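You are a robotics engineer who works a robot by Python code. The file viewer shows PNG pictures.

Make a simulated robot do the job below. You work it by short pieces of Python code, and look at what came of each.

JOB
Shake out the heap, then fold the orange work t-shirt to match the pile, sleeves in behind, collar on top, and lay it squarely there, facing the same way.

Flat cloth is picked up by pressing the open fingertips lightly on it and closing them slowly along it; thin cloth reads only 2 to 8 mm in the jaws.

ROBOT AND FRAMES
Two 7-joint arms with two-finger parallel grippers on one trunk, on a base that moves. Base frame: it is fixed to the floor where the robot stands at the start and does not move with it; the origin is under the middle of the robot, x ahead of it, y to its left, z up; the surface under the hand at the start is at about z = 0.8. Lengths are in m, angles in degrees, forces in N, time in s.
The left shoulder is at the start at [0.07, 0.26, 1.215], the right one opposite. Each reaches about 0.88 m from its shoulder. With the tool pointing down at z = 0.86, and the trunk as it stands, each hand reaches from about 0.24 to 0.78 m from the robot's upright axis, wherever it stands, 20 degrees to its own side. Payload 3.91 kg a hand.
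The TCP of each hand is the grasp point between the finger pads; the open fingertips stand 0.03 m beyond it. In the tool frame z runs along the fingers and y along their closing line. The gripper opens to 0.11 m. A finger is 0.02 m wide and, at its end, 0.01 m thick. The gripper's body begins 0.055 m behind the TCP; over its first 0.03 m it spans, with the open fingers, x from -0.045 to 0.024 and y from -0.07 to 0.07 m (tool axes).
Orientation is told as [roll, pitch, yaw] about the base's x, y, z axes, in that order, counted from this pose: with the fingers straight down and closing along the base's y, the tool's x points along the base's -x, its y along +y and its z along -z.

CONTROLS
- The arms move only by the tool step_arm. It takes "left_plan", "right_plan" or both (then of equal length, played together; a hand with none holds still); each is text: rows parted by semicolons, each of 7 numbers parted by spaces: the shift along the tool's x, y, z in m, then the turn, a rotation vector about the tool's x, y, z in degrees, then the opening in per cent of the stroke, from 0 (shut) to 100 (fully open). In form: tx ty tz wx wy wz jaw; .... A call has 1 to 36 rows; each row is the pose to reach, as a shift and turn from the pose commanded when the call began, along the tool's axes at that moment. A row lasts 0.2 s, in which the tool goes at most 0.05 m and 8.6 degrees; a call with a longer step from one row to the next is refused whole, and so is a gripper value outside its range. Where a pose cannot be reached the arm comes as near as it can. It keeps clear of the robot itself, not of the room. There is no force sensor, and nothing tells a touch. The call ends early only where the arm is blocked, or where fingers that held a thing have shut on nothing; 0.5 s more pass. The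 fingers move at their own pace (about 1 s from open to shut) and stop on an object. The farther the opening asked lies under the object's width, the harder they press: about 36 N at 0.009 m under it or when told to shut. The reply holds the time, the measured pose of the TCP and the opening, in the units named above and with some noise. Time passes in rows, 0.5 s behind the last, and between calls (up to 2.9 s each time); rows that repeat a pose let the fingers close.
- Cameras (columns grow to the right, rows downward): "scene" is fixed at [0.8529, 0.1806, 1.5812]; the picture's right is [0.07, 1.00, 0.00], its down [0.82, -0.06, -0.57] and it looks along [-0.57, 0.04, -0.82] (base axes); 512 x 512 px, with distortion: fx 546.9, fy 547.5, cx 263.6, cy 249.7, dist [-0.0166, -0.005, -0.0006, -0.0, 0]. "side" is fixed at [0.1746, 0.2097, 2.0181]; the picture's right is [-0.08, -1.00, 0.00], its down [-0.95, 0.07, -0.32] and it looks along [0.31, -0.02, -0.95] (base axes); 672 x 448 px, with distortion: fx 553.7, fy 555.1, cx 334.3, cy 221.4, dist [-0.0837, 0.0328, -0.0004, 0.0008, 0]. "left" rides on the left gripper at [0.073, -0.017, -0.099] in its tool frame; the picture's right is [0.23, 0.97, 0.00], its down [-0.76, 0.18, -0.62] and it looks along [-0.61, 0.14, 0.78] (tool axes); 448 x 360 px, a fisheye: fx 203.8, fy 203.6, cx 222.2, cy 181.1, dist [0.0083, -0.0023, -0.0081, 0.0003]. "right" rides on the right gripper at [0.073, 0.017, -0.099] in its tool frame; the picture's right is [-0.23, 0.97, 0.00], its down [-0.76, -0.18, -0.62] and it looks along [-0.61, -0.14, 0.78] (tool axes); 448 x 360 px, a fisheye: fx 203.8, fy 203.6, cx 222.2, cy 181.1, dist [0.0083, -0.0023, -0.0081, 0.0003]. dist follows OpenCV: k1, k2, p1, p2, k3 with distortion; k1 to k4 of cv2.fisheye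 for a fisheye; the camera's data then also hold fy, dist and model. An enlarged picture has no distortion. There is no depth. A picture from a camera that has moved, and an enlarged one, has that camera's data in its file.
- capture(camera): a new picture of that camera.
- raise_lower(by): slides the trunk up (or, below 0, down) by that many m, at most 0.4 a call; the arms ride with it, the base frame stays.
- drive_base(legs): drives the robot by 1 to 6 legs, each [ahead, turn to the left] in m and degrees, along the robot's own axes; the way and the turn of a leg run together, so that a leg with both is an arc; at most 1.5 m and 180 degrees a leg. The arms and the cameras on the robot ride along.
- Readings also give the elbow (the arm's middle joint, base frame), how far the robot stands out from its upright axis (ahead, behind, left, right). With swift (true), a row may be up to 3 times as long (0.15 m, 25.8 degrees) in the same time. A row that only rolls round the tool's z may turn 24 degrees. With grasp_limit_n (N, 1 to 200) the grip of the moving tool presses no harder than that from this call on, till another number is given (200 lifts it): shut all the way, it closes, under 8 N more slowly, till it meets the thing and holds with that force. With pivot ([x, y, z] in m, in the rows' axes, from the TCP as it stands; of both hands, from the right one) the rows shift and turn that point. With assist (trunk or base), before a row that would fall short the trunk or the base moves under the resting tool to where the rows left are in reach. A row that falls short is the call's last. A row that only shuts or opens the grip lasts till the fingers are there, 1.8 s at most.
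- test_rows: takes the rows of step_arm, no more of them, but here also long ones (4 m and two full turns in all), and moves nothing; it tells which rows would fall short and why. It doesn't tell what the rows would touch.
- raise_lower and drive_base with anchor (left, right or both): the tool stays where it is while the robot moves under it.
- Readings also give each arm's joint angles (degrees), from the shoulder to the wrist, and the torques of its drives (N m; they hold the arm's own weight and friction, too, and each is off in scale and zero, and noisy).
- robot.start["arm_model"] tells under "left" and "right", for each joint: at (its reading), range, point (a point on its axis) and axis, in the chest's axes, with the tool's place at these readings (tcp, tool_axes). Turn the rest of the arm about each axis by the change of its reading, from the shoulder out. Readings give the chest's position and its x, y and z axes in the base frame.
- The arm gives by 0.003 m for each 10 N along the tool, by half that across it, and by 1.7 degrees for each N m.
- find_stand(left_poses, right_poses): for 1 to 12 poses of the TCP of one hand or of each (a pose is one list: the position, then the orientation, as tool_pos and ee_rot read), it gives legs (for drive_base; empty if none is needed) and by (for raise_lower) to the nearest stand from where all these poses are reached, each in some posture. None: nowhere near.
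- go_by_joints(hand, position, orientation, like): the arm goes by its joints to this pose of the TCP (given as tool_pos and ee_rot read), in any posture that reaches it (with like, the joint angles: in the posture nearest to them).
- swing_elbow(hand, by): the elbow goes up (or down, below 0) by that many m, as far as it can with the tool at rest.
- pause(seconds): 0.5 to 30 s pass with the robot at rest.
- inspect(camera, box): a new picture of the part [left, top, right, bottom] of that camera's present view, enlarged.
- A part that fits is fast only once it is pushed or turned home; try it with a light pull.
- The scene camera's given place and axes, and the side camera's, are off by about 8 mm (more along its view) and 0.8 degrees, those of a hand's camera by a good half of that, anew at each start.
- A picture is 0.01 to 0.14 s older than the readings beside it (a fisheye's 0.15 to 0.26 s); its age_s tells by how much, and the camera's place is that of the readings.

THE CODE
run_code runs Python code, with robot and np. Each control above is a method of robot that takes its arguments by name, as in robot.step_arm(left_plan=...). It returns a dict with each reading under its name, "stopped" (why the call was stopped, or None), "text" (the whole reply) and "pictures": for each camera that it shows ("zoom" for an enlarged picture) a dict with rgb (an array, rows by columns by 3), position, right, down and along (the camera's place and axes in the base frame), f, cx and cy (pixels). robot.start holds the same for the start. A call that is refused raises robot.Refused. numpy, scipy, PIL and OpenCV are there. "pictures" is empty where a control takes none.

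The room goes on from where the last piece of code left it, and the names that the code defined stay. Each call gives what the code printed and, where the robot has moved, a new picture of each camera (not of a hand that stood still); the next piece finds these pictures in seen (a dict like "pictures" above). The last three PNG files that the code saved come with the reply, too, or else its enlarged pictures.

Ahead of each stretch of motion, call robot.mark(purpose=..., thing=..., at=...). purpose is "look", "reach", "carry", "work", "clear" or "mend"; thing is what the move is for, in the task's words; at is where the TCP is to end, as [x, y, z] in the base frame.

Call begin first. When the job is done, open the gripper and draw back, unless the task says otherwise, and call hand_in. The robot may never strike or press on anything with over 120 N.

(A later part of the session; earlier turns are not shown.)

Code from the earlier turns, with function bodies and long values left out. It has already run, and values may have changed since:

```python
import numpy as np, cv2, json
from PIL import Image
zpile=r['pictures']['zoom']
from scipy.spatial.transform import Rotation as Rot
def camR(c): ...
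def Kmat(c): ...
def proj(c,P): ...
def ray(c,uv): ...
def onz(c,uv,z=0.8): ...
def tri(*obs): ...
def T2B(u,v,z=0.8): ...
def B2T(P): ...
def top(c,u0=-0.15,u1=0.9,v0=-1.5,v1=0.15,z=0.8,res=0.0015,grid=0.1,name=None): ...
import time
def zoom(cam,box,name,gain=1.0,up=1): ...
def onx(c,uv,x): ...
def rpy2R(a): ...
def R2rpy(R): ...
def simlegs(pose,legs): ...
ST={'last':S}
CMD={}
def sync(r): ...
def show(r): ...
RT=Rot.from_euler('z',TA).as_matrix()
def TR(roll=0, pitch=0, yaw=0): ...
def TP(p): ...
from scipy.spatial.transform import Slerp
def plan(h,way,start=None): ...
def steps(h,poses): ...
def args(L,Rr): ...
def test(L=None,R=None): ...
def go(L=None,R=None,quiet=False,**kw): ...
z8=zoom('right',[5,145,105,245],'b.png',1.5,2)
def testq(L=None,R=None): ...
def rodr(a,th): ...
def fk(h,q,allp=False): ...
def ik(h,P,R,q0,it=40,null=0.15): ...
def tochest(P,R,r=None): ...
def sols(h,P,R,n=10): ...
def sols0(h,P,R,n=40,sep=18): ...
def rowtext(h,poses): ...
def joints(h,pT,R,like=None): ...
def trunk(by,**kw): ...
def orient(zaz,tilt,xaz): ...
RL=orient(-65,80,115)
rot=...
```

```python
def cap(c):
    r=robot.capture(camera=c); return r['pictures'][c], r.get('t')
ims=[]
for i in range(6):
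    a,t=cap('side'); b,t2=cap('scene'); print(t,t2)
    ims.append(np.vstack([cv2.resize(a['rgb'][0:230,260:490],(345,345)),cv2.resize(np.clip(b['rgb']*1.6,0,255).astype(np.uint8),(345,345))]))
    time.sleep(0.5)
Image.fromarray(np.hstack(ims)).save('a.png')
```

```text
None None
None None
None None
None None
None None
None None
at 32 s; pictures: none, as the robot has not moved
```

View /workdir/runs/start0/a.png

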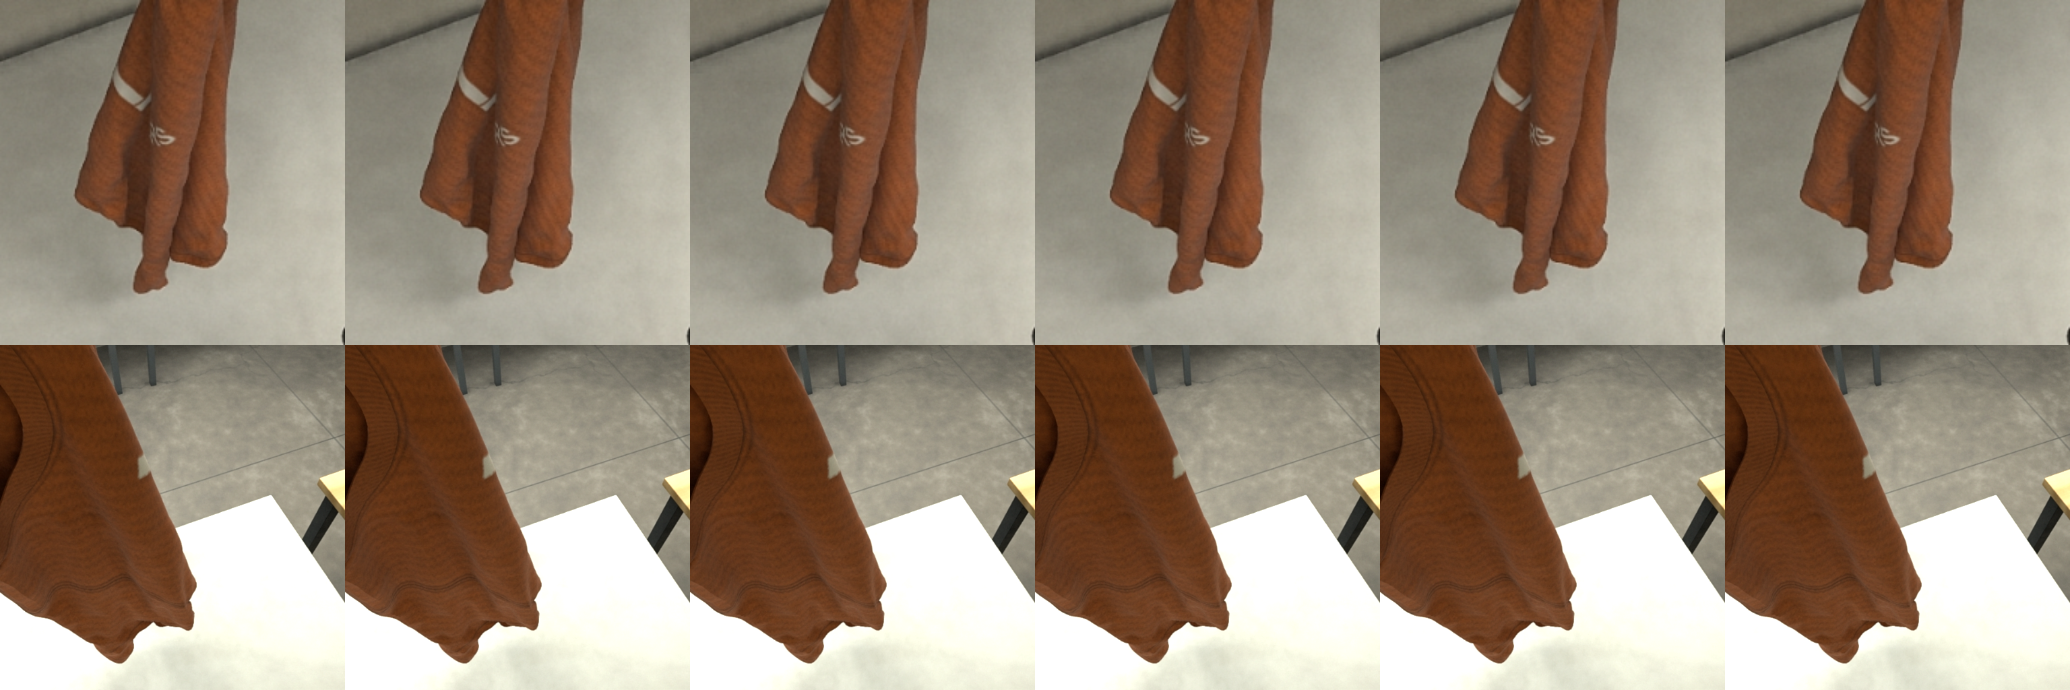

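```python
za=zoom('right',[160,0,380,210],'a.png',1.8,2)
zb=zoom('scene',[0,130,340,490],'b.png',2.0,1.7)
zc=zoom('side',[290,0,440,200],'c.png',1.5,2)
print(proj(zb,[TP((0.22,-0.5,z)) for z in (1.4,1.3,1.2,1.0,0.85)])*1.7)
print(proj(za,[TP((0.22,-0.5,z)) for z in (1.6,1.55,1.5,1.4,1.3,1.2,1.0,0.85)])*2)
```

```text
[[-20.6807 -30.6264]
 [136.1548 260.2426]
 [232.8682 439.6083]
 [345.8928 649.225 ]
 [396.6263 743.316 ]]
[[152.2762 734.6998]
 [214.4534 639.3945]
 [263.0191 564.9529]
 [333.9835 456.1785]
 [383.3388 380.5267]
 [419.6509 324.8674]
 [469.504  248.4524]
 [495.0702 209.2646]]
at 32 s; pictures: a.png, b.png, c.png
```

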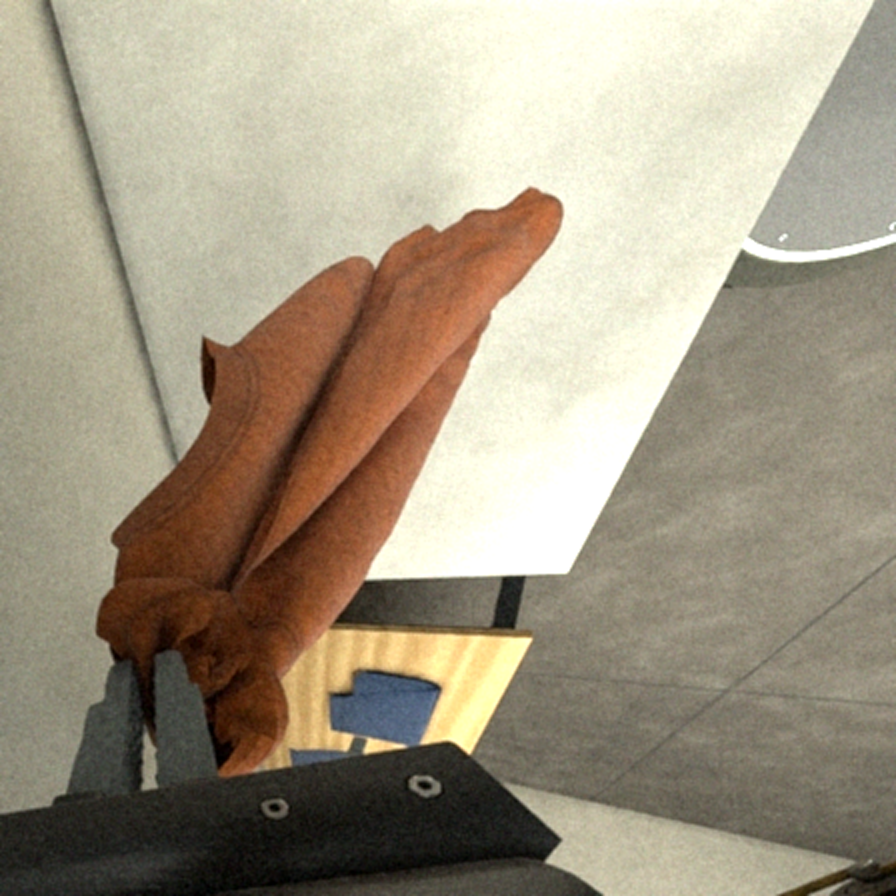

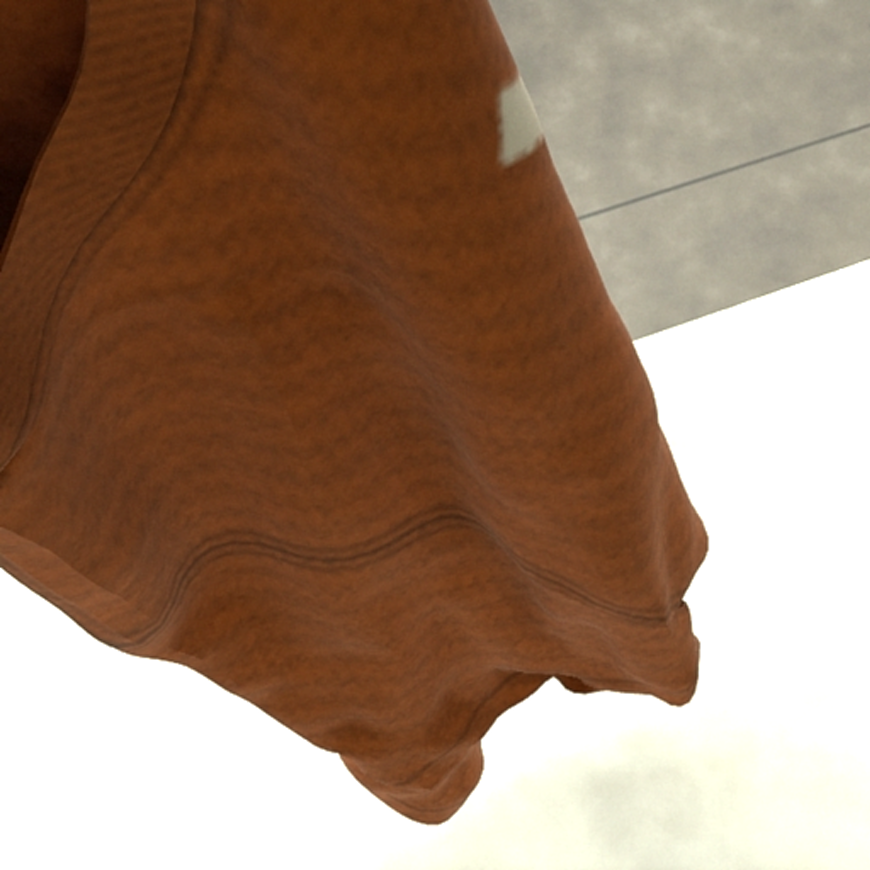

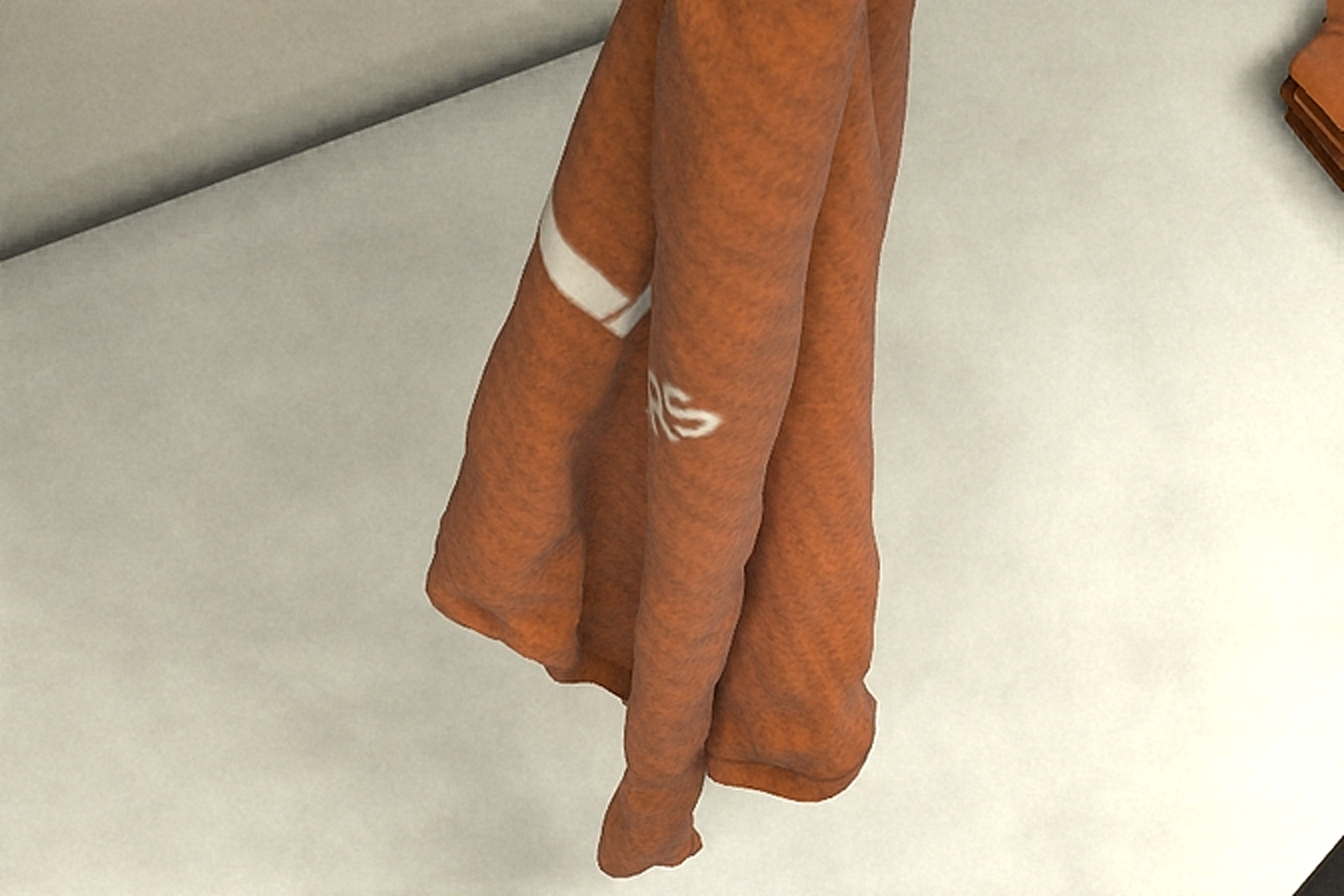

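```python
p,e=tri((zb,(125/1.7,648/1.7)),(za,(345/2,259/2))); print(B2T(p),e)
sc0=seen['scene']
def yawed(R,a): return Rot.from_euler('z',a,degrees=True).as_matrix()@R
Rn=CMD['right'][1]
for a in (90,110,130):
    rot=plan('right',[(2,(0.221,-0.502,1.60),yawed(Rn,7),0),(17,(0.23,-0.545,1.60),yawed(Rn,a-7),0),(19,(0.23,-0.55,1.60),yawed(Rn,a),0)])
    q,e,an,pts=ik('right',*tochest(rot[-1][0],rot[-1][1]),ST['last']['right_joint angles'],40,0.1)
    print(a,steps('right',rot),testq(R=rot),q.round(0),B2T(pts@np.array(ST['last']['chest axes'])+ST['last']['chest position'])[3:].round(2))
```

```text
[ 0.2743 -0.5483  1.1938] [0.0019012148724350494, 0.0019012148724350149]
90 (np.float64(0.0034538026691567515), np.float64(5.066666666666683)) every row is in reach [ 144.   26. -111.   79.  -56.   78.    2.] [[ 0.05 -0.83  1.7 ]
 [ 0.2  -0.68  1.78]
 [ 0.27 -0.66  1.75]
 [ 0.26 -0.63  1.7 ]]
110 (np.float64(0.0034538026691567515), np.float64(6.40000000000002)) every row is in reach [ 147.   19. -127.   73.  -32.   96.   -3.] [[ 0.05 -0.79  1.71]
 [ 0.23 -0.66  1.76]
 [ 0.31 -0.64  1.75]
 [ 0.29 -0.62  1.7 ]]
130 (np.float64(0.0034538026691567515), np.float64(7.733333333333348)) every row is in reach [ 142.   15. -130.   67.   -3.  109.    6.] [[ 0.07 -0.77  1.7 ]
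 [ 0.27 -0.65  1.74]
 [ 0.34 -0.61  1.75]
 [ 0.31 -0.59  1.7 ]]
at 32 s; pictures: scene, side
```

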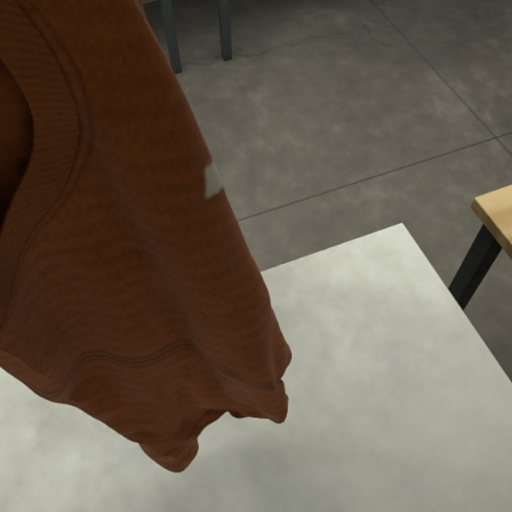

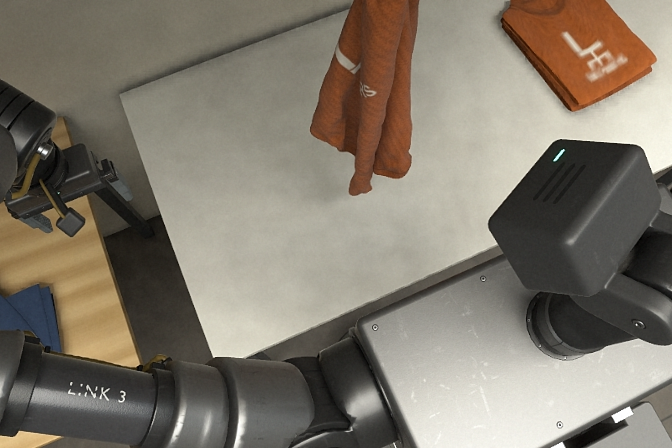

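```python
robot.mark(purpose='work',thing='orange work t-shirt (turn its free shoulder to the left hand)',at=rot[-1][0].tolist())
r=go(R=rot)
RL=orient(-85,80,95)
so=sols0('left',*tochest(TP((0.22,-0.30,1.22)),RL),n=25)
for q,m,el in so: print('   ',q.round(0),round(m),el.round(2))
```

```text
right meas-cmd (T) [0.0004 0.0001 0.0002]
t 36.1 stopped None
left T [0.2114 0.0064 1.309 ] rpy(T) [0.  0.2 0.2] w 0.1099 q [-30.0, 133.4, 26.9, 111.0, -65.3, 29.9, 139.1] tq [13.29, 10.49, 8.16, -3.44, 0.15, 0.19, -0.06] elb [-0.01  0.09  1.64]
right T [ 0.2304 -0.5499  1.6002] rpy(T) [ -37.   -15.9 -139.7] w 0.0074 q [145.5, 11.5, -135.4, 66.1, -17.1, 110.5, -11.8] tq [21.59, 3.13, 5.68, -3.39, 0.53, 0.49, 0.2] elb [ 0.06 -0.75  1.71]
base T [-0.2438 -0.434 ] 0.1 chest z 1.4157
    [  93.   54. -128.  118.   16.   23.   70.] 19 [ 0.31  0.55 -0.01]
    [ 47.  56. -58. 117. -28.  22.  61.] 27 [ 0.25  0.56 -0.15]
    [ 36.  49. -37. 117. -43.  20.  58.] 27 [ 0.24  0.53 -0.2 ]
    [ 26.  25.  -0. 114. -84.  13.  52.] 0 [ 0.25  0.42 -0.29]
at 36 s; pictures: scene, right, side
```

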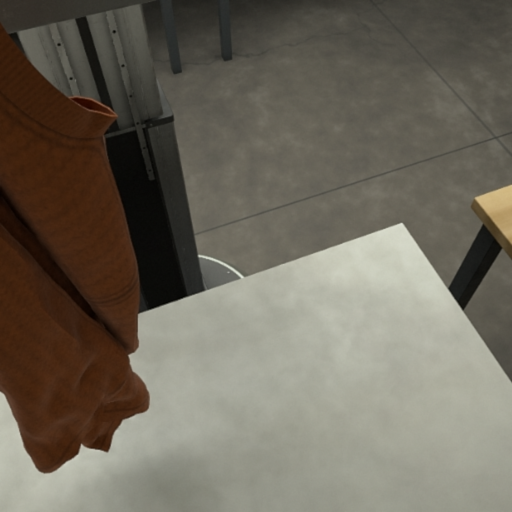

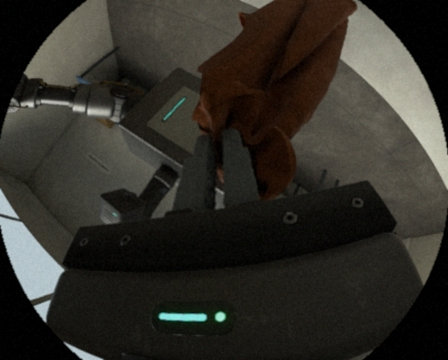

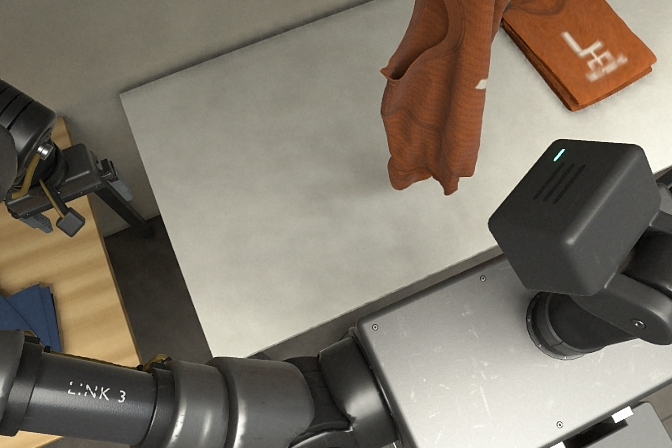

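```python
RL=orient(-90,80,90)
robot.mark(purpose='reach',thing='free shoulder of the orange work t-shirt',at=TP((0.24,-0.49,1.22)).tolist())
r=joints('left',(0.24,-0.32,1.235),RL,[70,55,-90,116,-8,25,65])
```

```text
t 40.1 stopped None
left T [ 0.2406 -0.3207  1.2346] rpy(T) [ -1.1 -80.  -88.9] w 0.1099 q [71.9, 53.8, -89.5, 112.1, -11.3, 28.4, 66.8] tq [16.09, 2.86, 10.81, 1.97, 2.11, 0.59, -0.05] elb [0.06 0.11 1.34]
right T [ 0.2302 -0.5508  1.6007] rpy(T) [ -36.9  -15.8 -139.3] w 0.0074 q [145.5, 11.3, -135.5, 65.9, -16.8, 110.9, -12.0] tq [21.6, 2.83, 5.5, -3.12, 0.49, 0.51, 0.2] elb [ 0.06 -0.75  1.71]
base T [-0.2438 -0.434 ] 0.1 chest z 1.4154
at 40 s; pictures: scene, left, side
```

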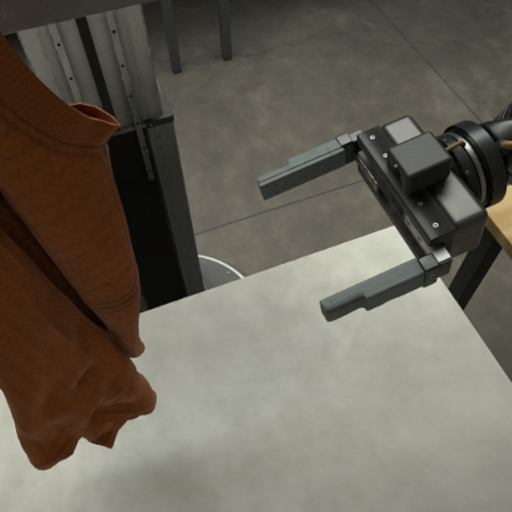

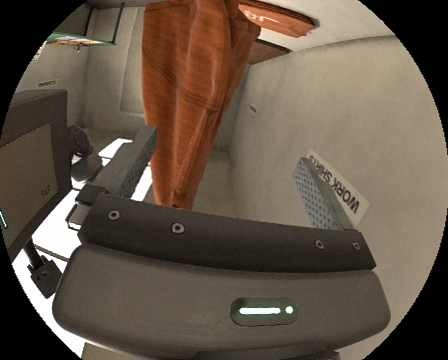

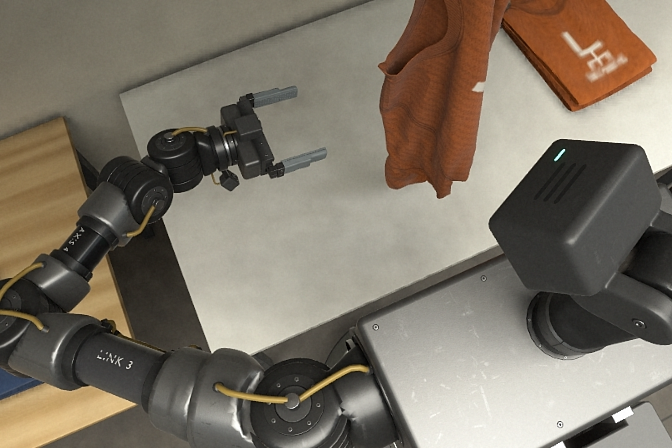

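```python
za=zoom('left',[110,20,300,210],'a.png',1.2,2)
zb=zoom('scene',[0,80,220,400],'b.png',2.2,1.7)
zc=zoom('side',[360,40,500,200],'c.png',1.5,2)
```

```text
at 40 s; pictures: a.png, b.png, c.png
```

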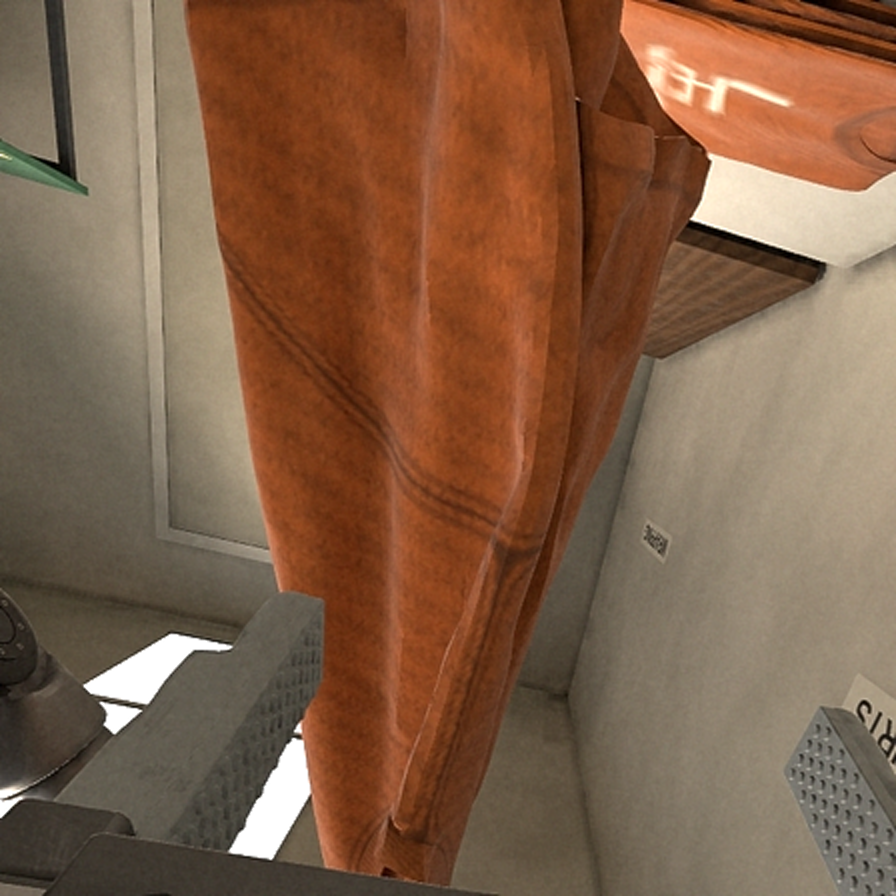

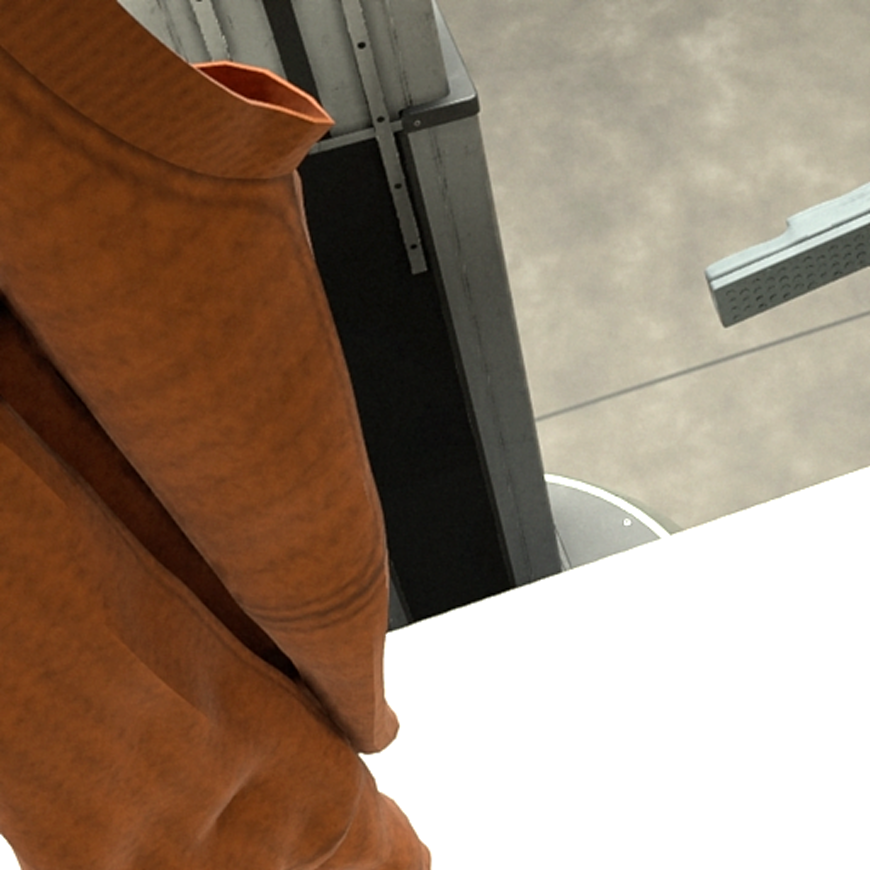

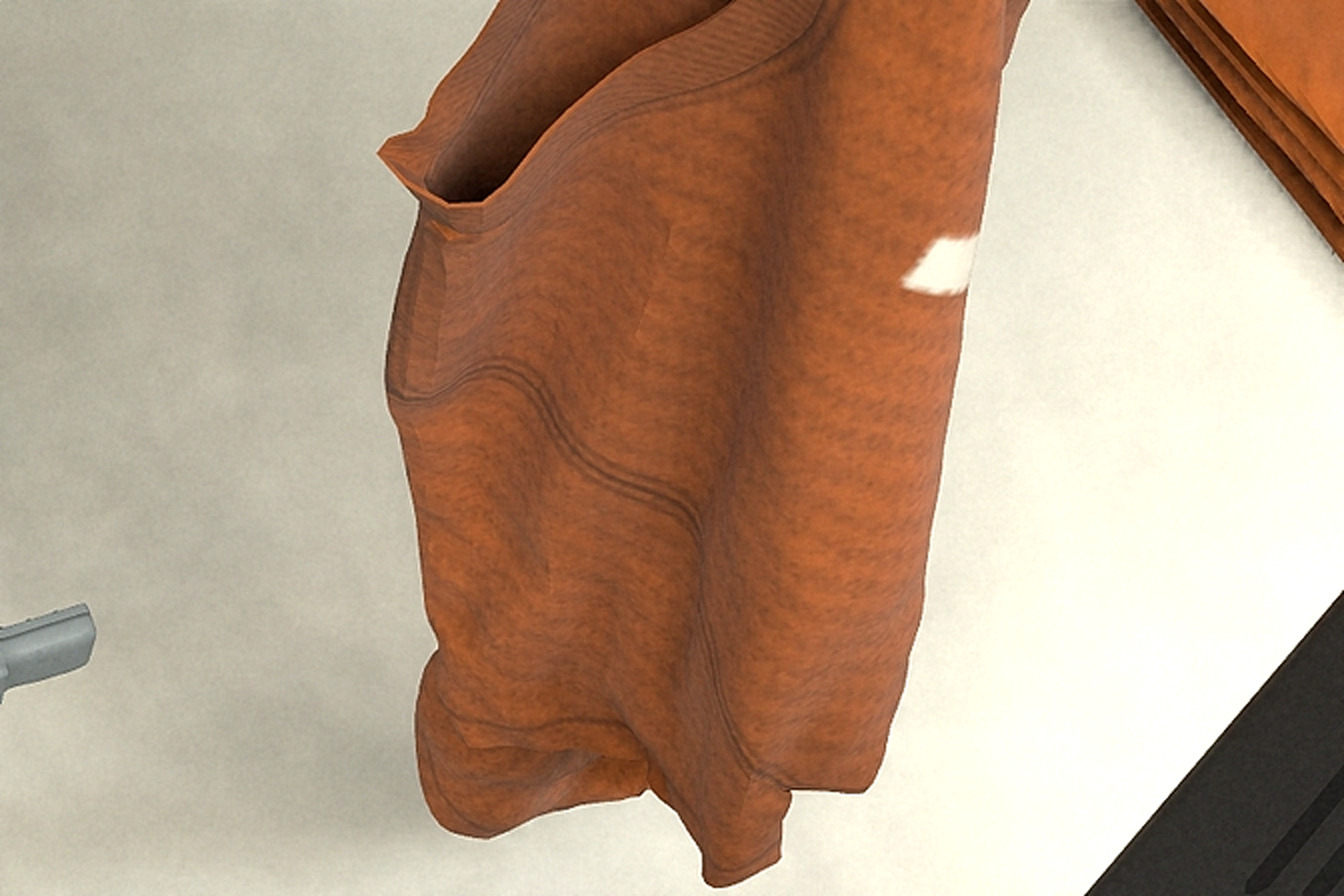

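```python
p1,e=tri((za,(510/2,548/2)),(zb,(386/1.7,560/1.7)),(zc,(388/2,392/2))); print(B2T(p1),e)
p2,e=tri((za,(425/2,845/2)),(zb,(297/1.7,172/1.7)),(zc,(420/2,215/2))); print(B2T(p2),e)
p3,e=tri((za,(510/2,548/2)),(zc,(388/2,392/2))); print(B2T(p3),e)
p3,e=tri((za,(510/2,548/2)),(zb,(386/1.7,560/1.7))); print(B2T(p3),e)
p4,e=tri((za,(405/2,475/2)),(zc,(510/2,368/2))); print(B2T(p4),e)
```

```text
[ 0.2242 -0.4604  1.2174] [0.005396173172991759, 0.001990081921276279, 0.004081376422272611]
[ 0.208  -0.4506  1.3451] [0.010259114147366001, 0.005948021540239648, 0.007170072772640556]
[ 0.2254 -0.4608  1.2162] [0.00460262274125624, 0.004602622741256203]
[ 0.227  -0.4604  1.2198] [0.003055897935346332, 0.0030558979353461735]
[ 0.1986 -0.495   1.2128] [0.014712264535424001, 0.014712264535424149]
at 40 s; pictures: none, as the robot has not moved
```

```python
gl=(0.223,-0.462,1.24)
ap=plan('left',[(3,(0.226,-0.41,1.242),RL,75),(6,gl,RL,65)])
cl=plan('left',[(4,None,None,0),(6,None,None,0)],start=ap[-1])
robot.mark(purpose='reach',thing='free shoulder of the orange work t-shirt',at=TP(gl).tolist())
r=go(L=ap+cl)
za=zoom('left',[130,40,300,210],'a.png',1.2,2)
```

```text
left meas-cmd (T) [ 0.0001 -0.0005 -0.0003]
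t 44.1 stopped None
left T [ 0.2231 -0.4625  1.2397] rpy(T) [ -1.  -80.1 -88.9] w 0.0025 q [70.9, 35.6, -88.7, 114.1, -10.6, 8.3, 70.0] tq [18.35, 1.19, 10.62, 2.58, 2.16, 0.49, -0.06] elb [0.14 0.02 1.31]
right T [ 0.2301 -0.5505  1.6008] rpy(T) [ -36.9  -15.8 -139.3] w 0.0074 q [145.5, 11.4, -135.5, 65.9, -16.8, 110.9, -12.0] tq [22.23, 2.62, 5.0, -2.86, 0.62, 0.53, 0.18] elb [ 0.06 -0.75  1.71]
base T [-0.2438 -0.434 ] 0.1 chest z 1.4156
at 44 s; pictures: scene, left, side, a.png
```

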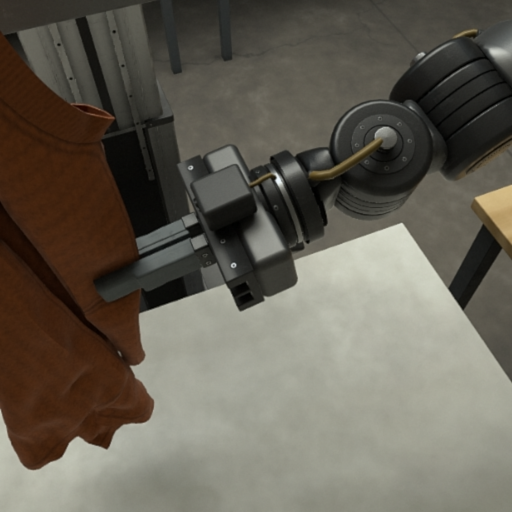

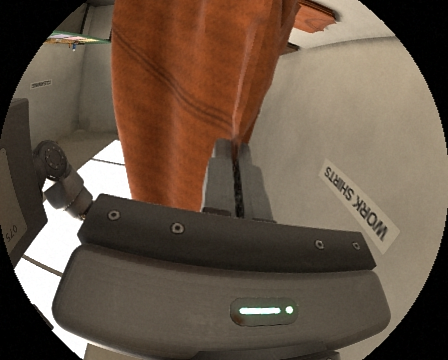

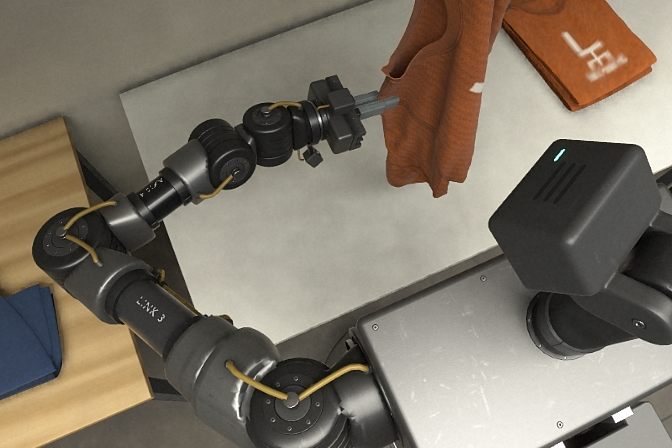

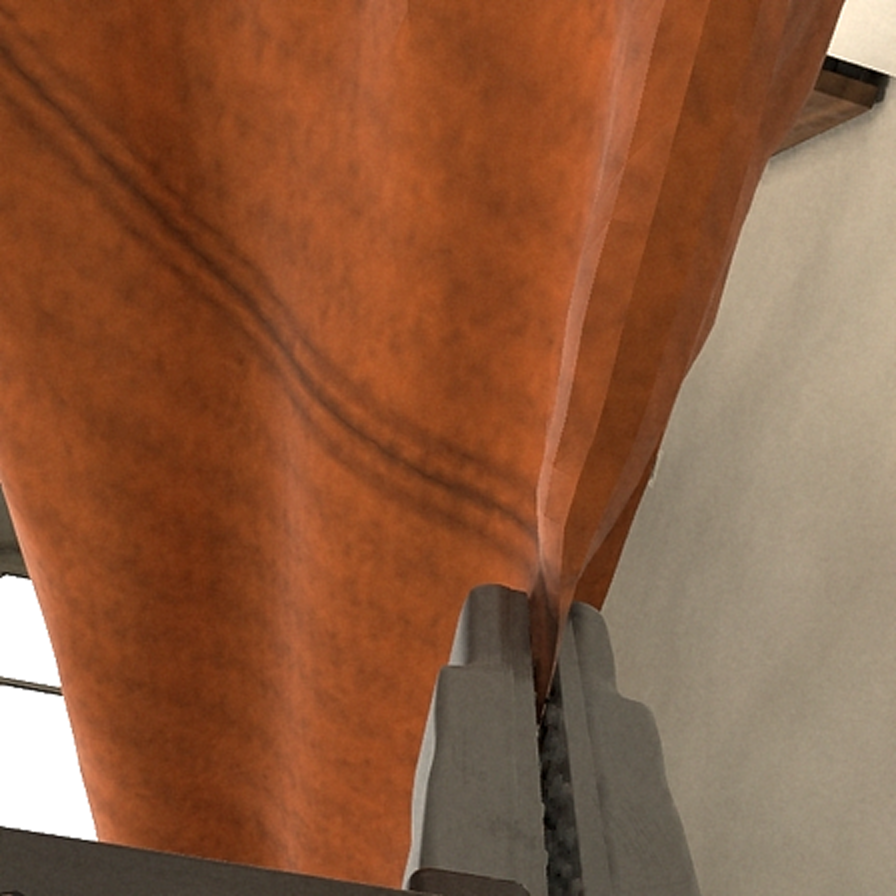

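```python
def ease(n): 
    t=np.arange(1,n+1)/n; return 0.5*(t*t*(3-2*t))+0.5*t
def slerp(Ra,Rb,s): return Slerp([0,1],Rot.from_matrix([Ra,Rb]))(s).as_matrix()
pl,pr=B2T(CMD['left'][0]),B2T(CMD['right'][0])
d0=pl-pr; a0=np.arctan2(d0[2],d0[1]); D0=np.linalg.norm(d0); print(D0,np.degrees(a0))
n=18; Ls=[];Rs=[]
RLf=orient(-15,50,75); RRf=orient(15,50,35)
for s in ease(n):
    R_=pr+(np.array([0.26,-0.615,1.54])-pr)*s; a=a0*(1-s); D=D0+(0.36-D0)*min(1,3*s)
    L_=R_+np.array([d0[0]*(1-s),D*np.cos(a),D*np.sin(a)])
    Ls.append([TP(L_),slerp(CMD['left'][1],RLf,s),0]); Rs.append([TP(R_),slerp(CMD['right'][1],RRf,s),0])
print(steps('left',Ls),steps('right',Rs),testq(Ls,Rs))
for h,P in (('left',Ls),('right',Rs)): print(ik(h,*tochest(P[-1][0],P[-1][1]),ST['last'][h+'_joint angles'],60,0.1)[0].round(0))
```

```text
0.37066561750451044 -76.26373169437744
(np.float64(0.02733339804151486), np.float64(6.0449934141327635)) (np.float64(0.006470630010010975), np.float64(5.743820376890562)) every row is in reach
[147.  36. -98. 122. -72.   5.  77.]
[148.  36. -99. 123. -71.   5. -33.]
at 45 s; pictures: scene, side
```

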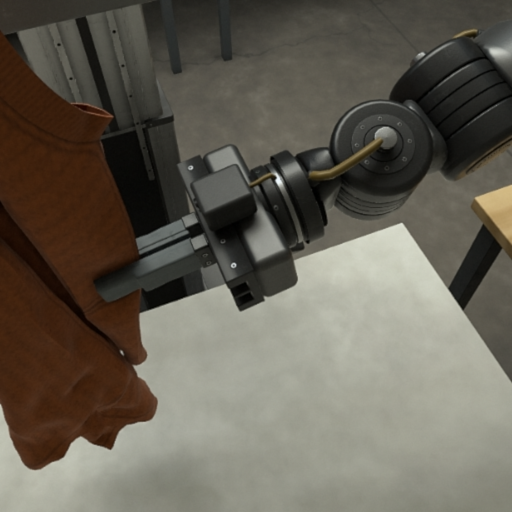

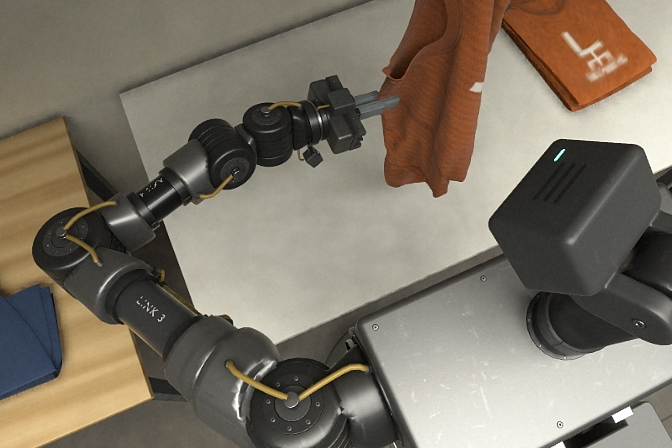

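```python
robot.mark(purpose='work',thing='orange work t-shirt (spread it by the shoulders)',at=Ls[-1][0].tolist())
r=go(Ls,Rs)
```

```text
left meas-cmd (T) [ 0.0002 -0.0001  0.0001]
right meas-cmd (T) [0.0001 0.0002 0.0013]
t 49.2 stopped None
left T [ 0.2602 -0.2551  1.5401] rpy(T) [  50.     0.  -104.8] w 0.0025 q [147.7, 36.2, -98.9, 122.4, -71.7, 4.7, 76.9] tq [12.07, -3.75, 7.63, -5.19, 0.53, -0.79, -0.06] elb [0.   0.02 1.69]
right T [ 0.2601 -0.6148  1.5413] rpy(T) [  22.7   46.2 -134.7] w 0.0071 q [162.1, 32.4, -121.1, 123.4, -52.8, 6.5, -31.6] tq [13.41, -0.01, 5.45, -3.09, 0.28, -0.6, 0.12] elb [-0.05 -0.88  1.73]
base T [-0.2438 -0.434 ] 0.1 chest z 1.4158
at 49 s; pictures: scene, right, left, side
```

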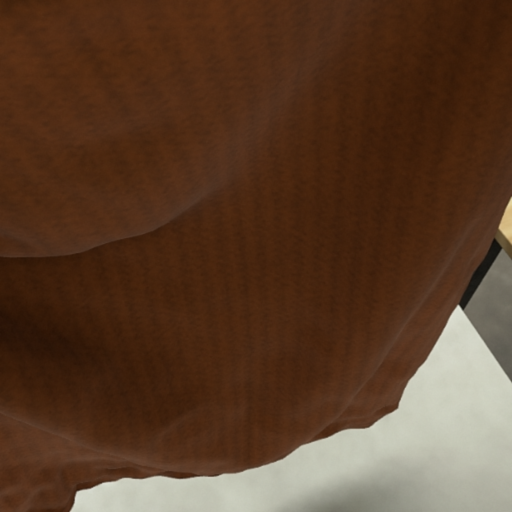

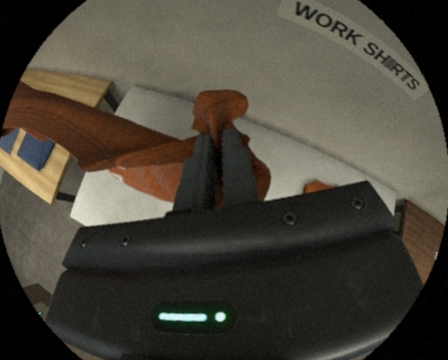

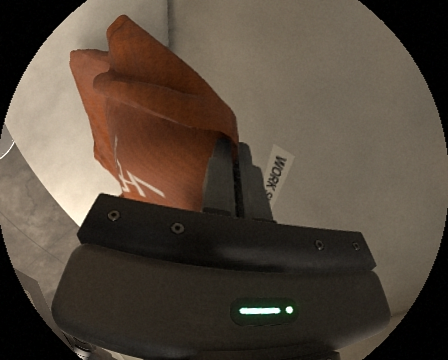

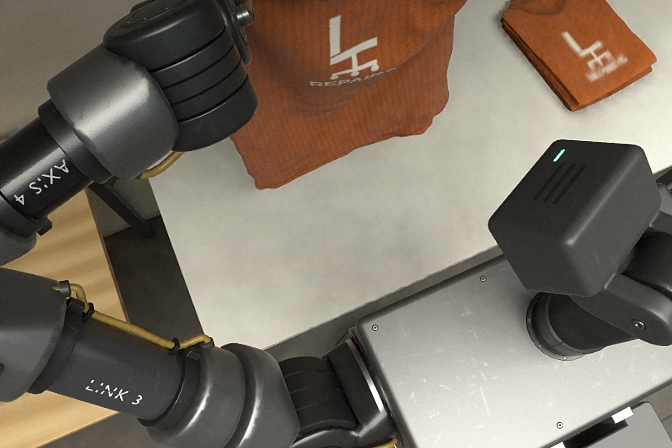

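```python
za=zoom('side',[200,0,500,200],'a.png',1.4,2)
zb=zoom('right',[0,30,300,230],'b.png',2.0,2)
zc=zoom('left',[50,0,270,220],'c.png',1.4,2)
zs=cap('scene')[0]
Image.fromarray(np.clip(zs['rgb']*2.2,0,255).astype(np.uint8)).save('d.png')
```

```text
at 53 s; pictures: b.png, c.png, d.png
```

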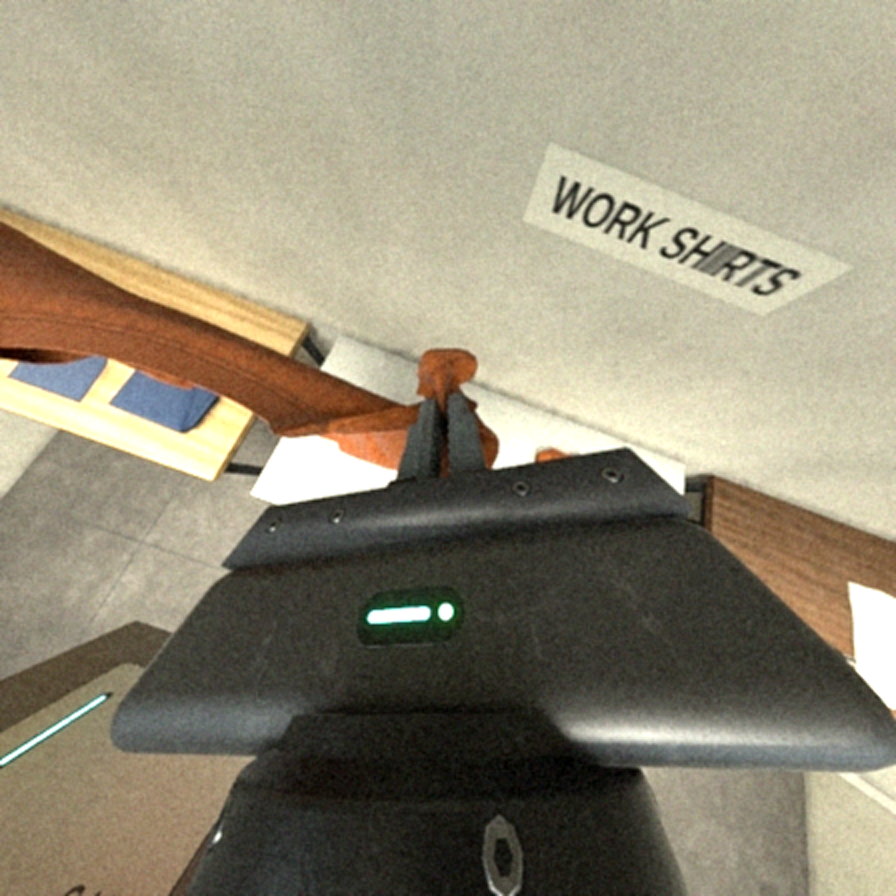

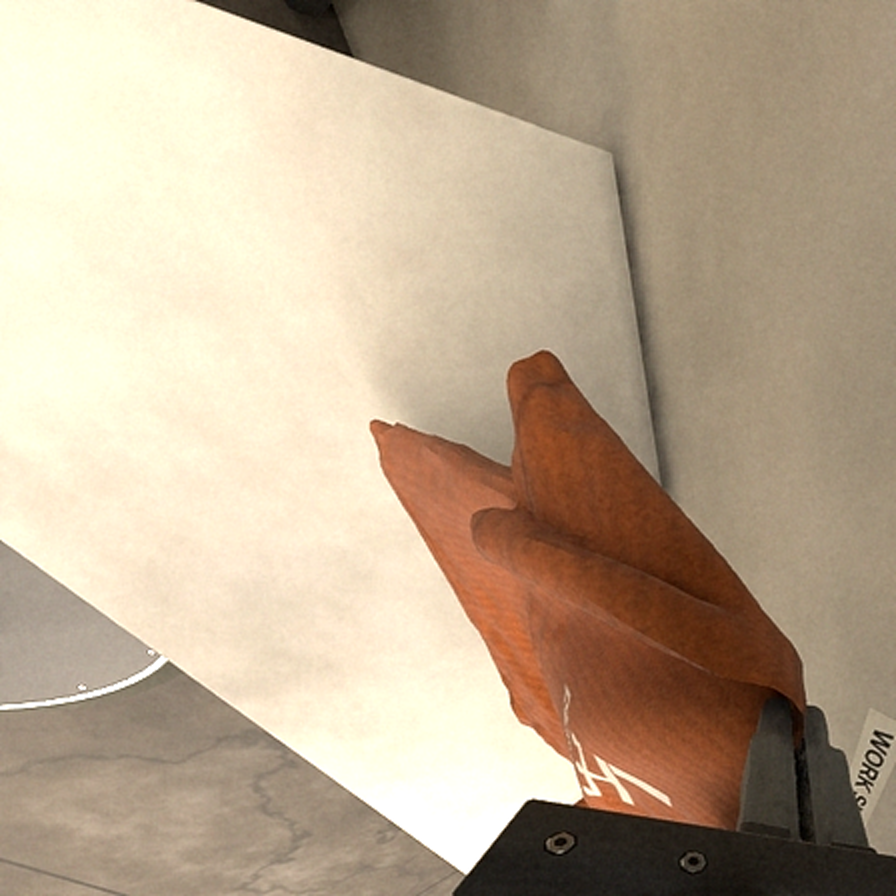

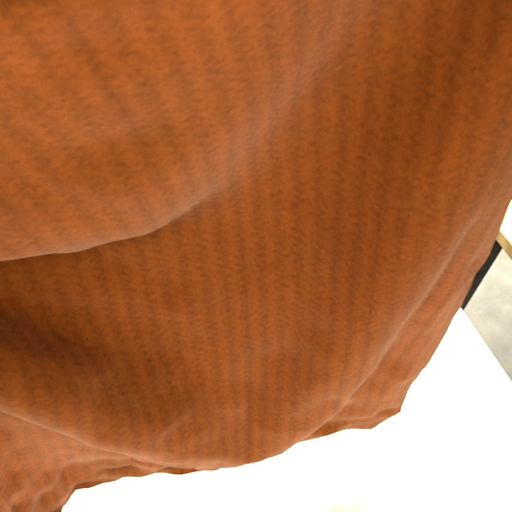

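View /workdir/runs/start0/a.png

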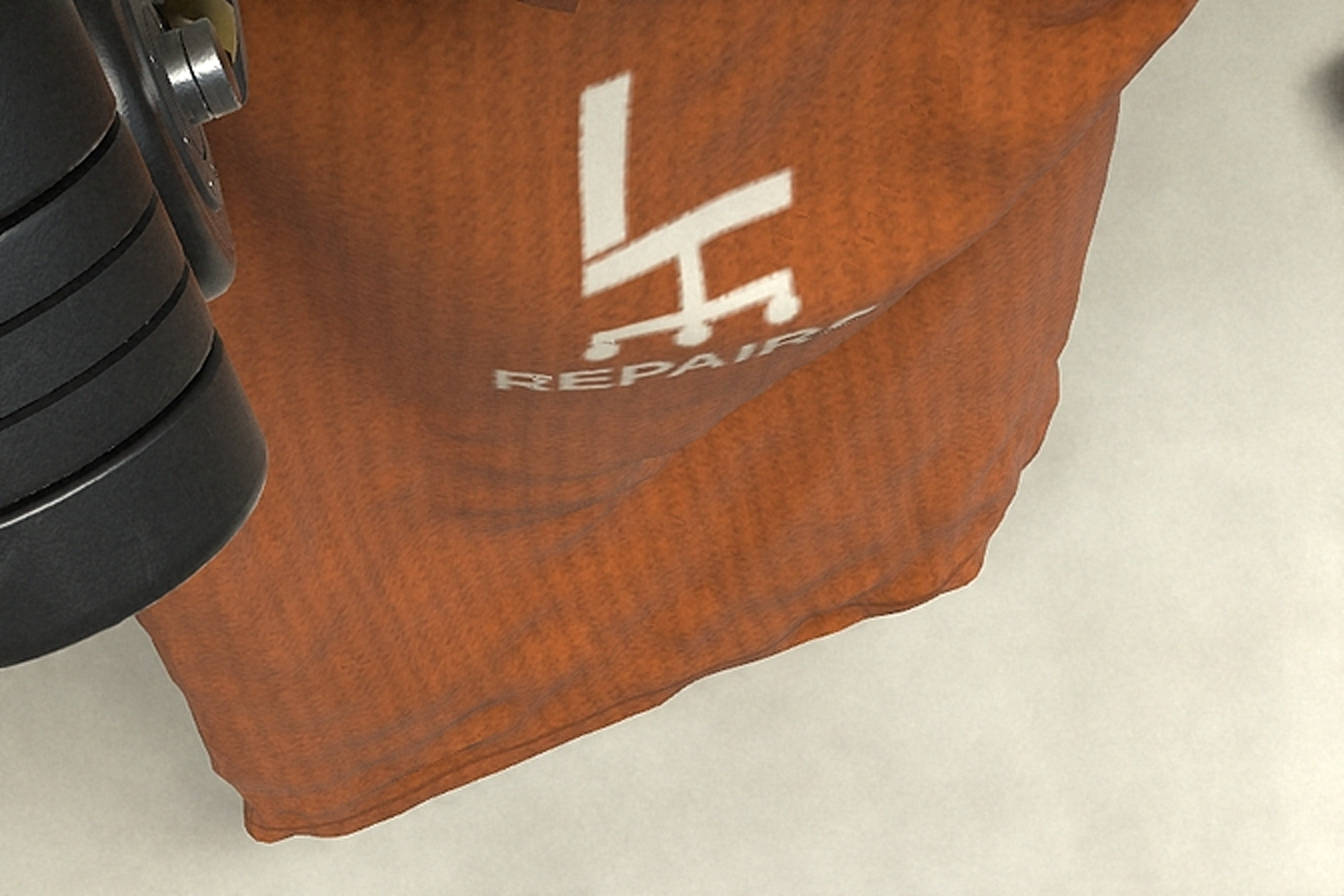

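```python
p,e=tri((za,(258/2,838/2)),(zc,(376/2,423/2)),(zs,(400,410))); print('hem L',B2T(p),e); zh=p[2]
print(B2T(onz(za,[(258/2,838/2),(680/2,692/2),(975/2,580/2),(1035/2,455/2),(1060/2,390/2)],zh)))
print(B2T(onz(zs,[(400,410),(370,428),(180,473),(75,490)],zh)))
# pile from two cameras
top(seen['side'],u0=0.1,u1=0.7,v0=-1.45,v1=-0.85,z=0.845,res=0.0008,name='t1.png',grid=0.05)
top(zpile,u0=0.1,u1=0.7,v0=-1.45,v1=-0.85,z=0.845,res=0.0008,name='t2.png',grid=0.05)
for nm,a,b in [('near-left top',(338,361),(305/2,48/2)),('near-right top',(610,205),(157/2,120/2)),('chair top',(293,118),(378/2,178/2))]:
    p,e=tri((zpile,a),(z8,b)); print(nm,B2T(p),e)
```

```text
hem L [ 0.3131 -0.2297  0.9153] [0.011849293950148786, 0.011141862373796614, 0.01604808256768319]
[[ 0.3004 -0.2319  0.9153]
 [ 0.291  -0.4524  0.9153]
 [ 0.2892 -0.6145  0.9153]
 [ 0.3417 -0.6743  0.9153]
 [ 0.371  -0.7034  0.9153]]
[[ 0.3212 -0.2154  0.9153]
 [ 0.3262 -0.2603  0.9153]
 [ 0.2869 -0.4885  0.9153]
 [ 0.2587 -0.605   0.9153]]
near-left top [ 0.2279 -1.0508  0.8144] [0.0066735444482293555, 0.006673544448229512]
near-right top [ 0.2565 -1.29    0.847 ] [0.0017585804975603831, 0.0017585804975601496]
chair top [ 0.4153 -1.1097  0.8478] [0.004866906100606492, 0.0048669061006066374]
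at 53 s; pictures: t1.png, t2.png
```

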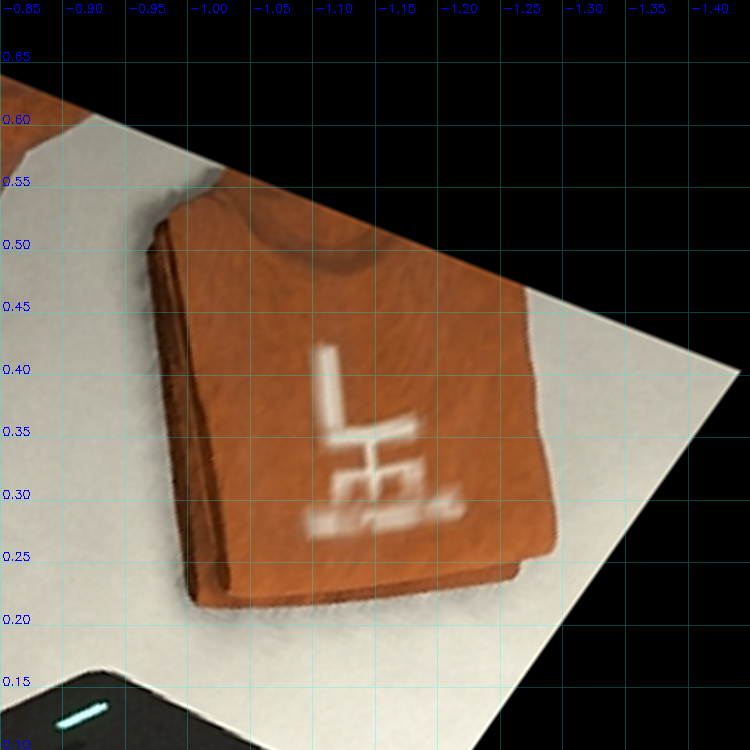

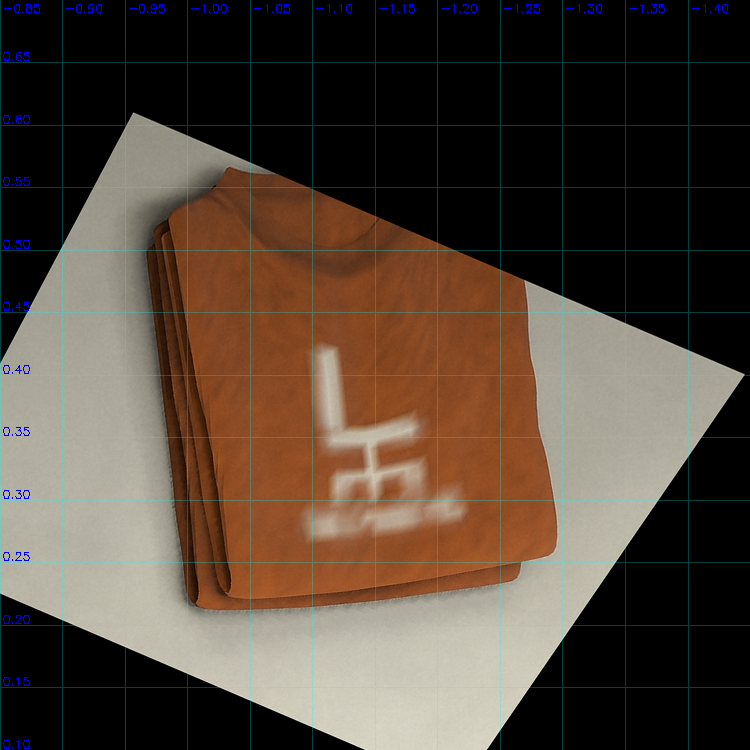

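```python
offs=[(0.02,0.04),(0.06,0.07),(0.0,-0.04),(0.0,-0.04),(0.06,0.07),(0.06,0.07),(0.0,-0.04),(0.0,-0.04),(0.01,0.0),(0.01,0.0)]
def offrows(h,offs):
    p=B2T(CMD[h][0]); return [[TP(p+[a,0,b]),CMD[h][1],0] for a,b in offs]
Ls,Rs=offrows('left',offs),offrows('right',offs)
print(testq(Ls,Rs))
robot.mark(purpose='work',thing='orange work t-shirt (shake out)',at=Ls[-1][0].tolist())
r=go(Ls,Rs,swift=True)
```

```text
every row is in reach
left meas-cmd (T) [ 0.0001 -0.0006 -0.0001]
right meas-cmd (T) [0.0008 0.0001 0.0008]
t 55.4 stopped None
left T [ 0.2701 -0.2556  1.5399] rpy(T) [  49.9    0.  -104.8] w 0.0025 q [149.4, 35.5, -103.2, 120.6, -68.1, 4.8, 75.5] tq [12.25, -3.67, 7.31, -5.33, 0.57, -0.78, -0.05] elb [0.   0.02 1.69]
right T [ 0.2708 -0.6149  1.5408] rpy(T) [  22.6   46.2 -134.8] w 0.0071 q [150.2, 35.7, -104.2, 120.9, -67.3, 4.6, -34.7] tq [14.91, -0.71, 7.06, -2.07, 0.3, -0.64, 0.23] elb [-0.   -0.89  1.69]
base T [-0.2439 -0.4341] 0.1 chest z 1.4146
at 55 s; pictures: scene, right, left, side
```

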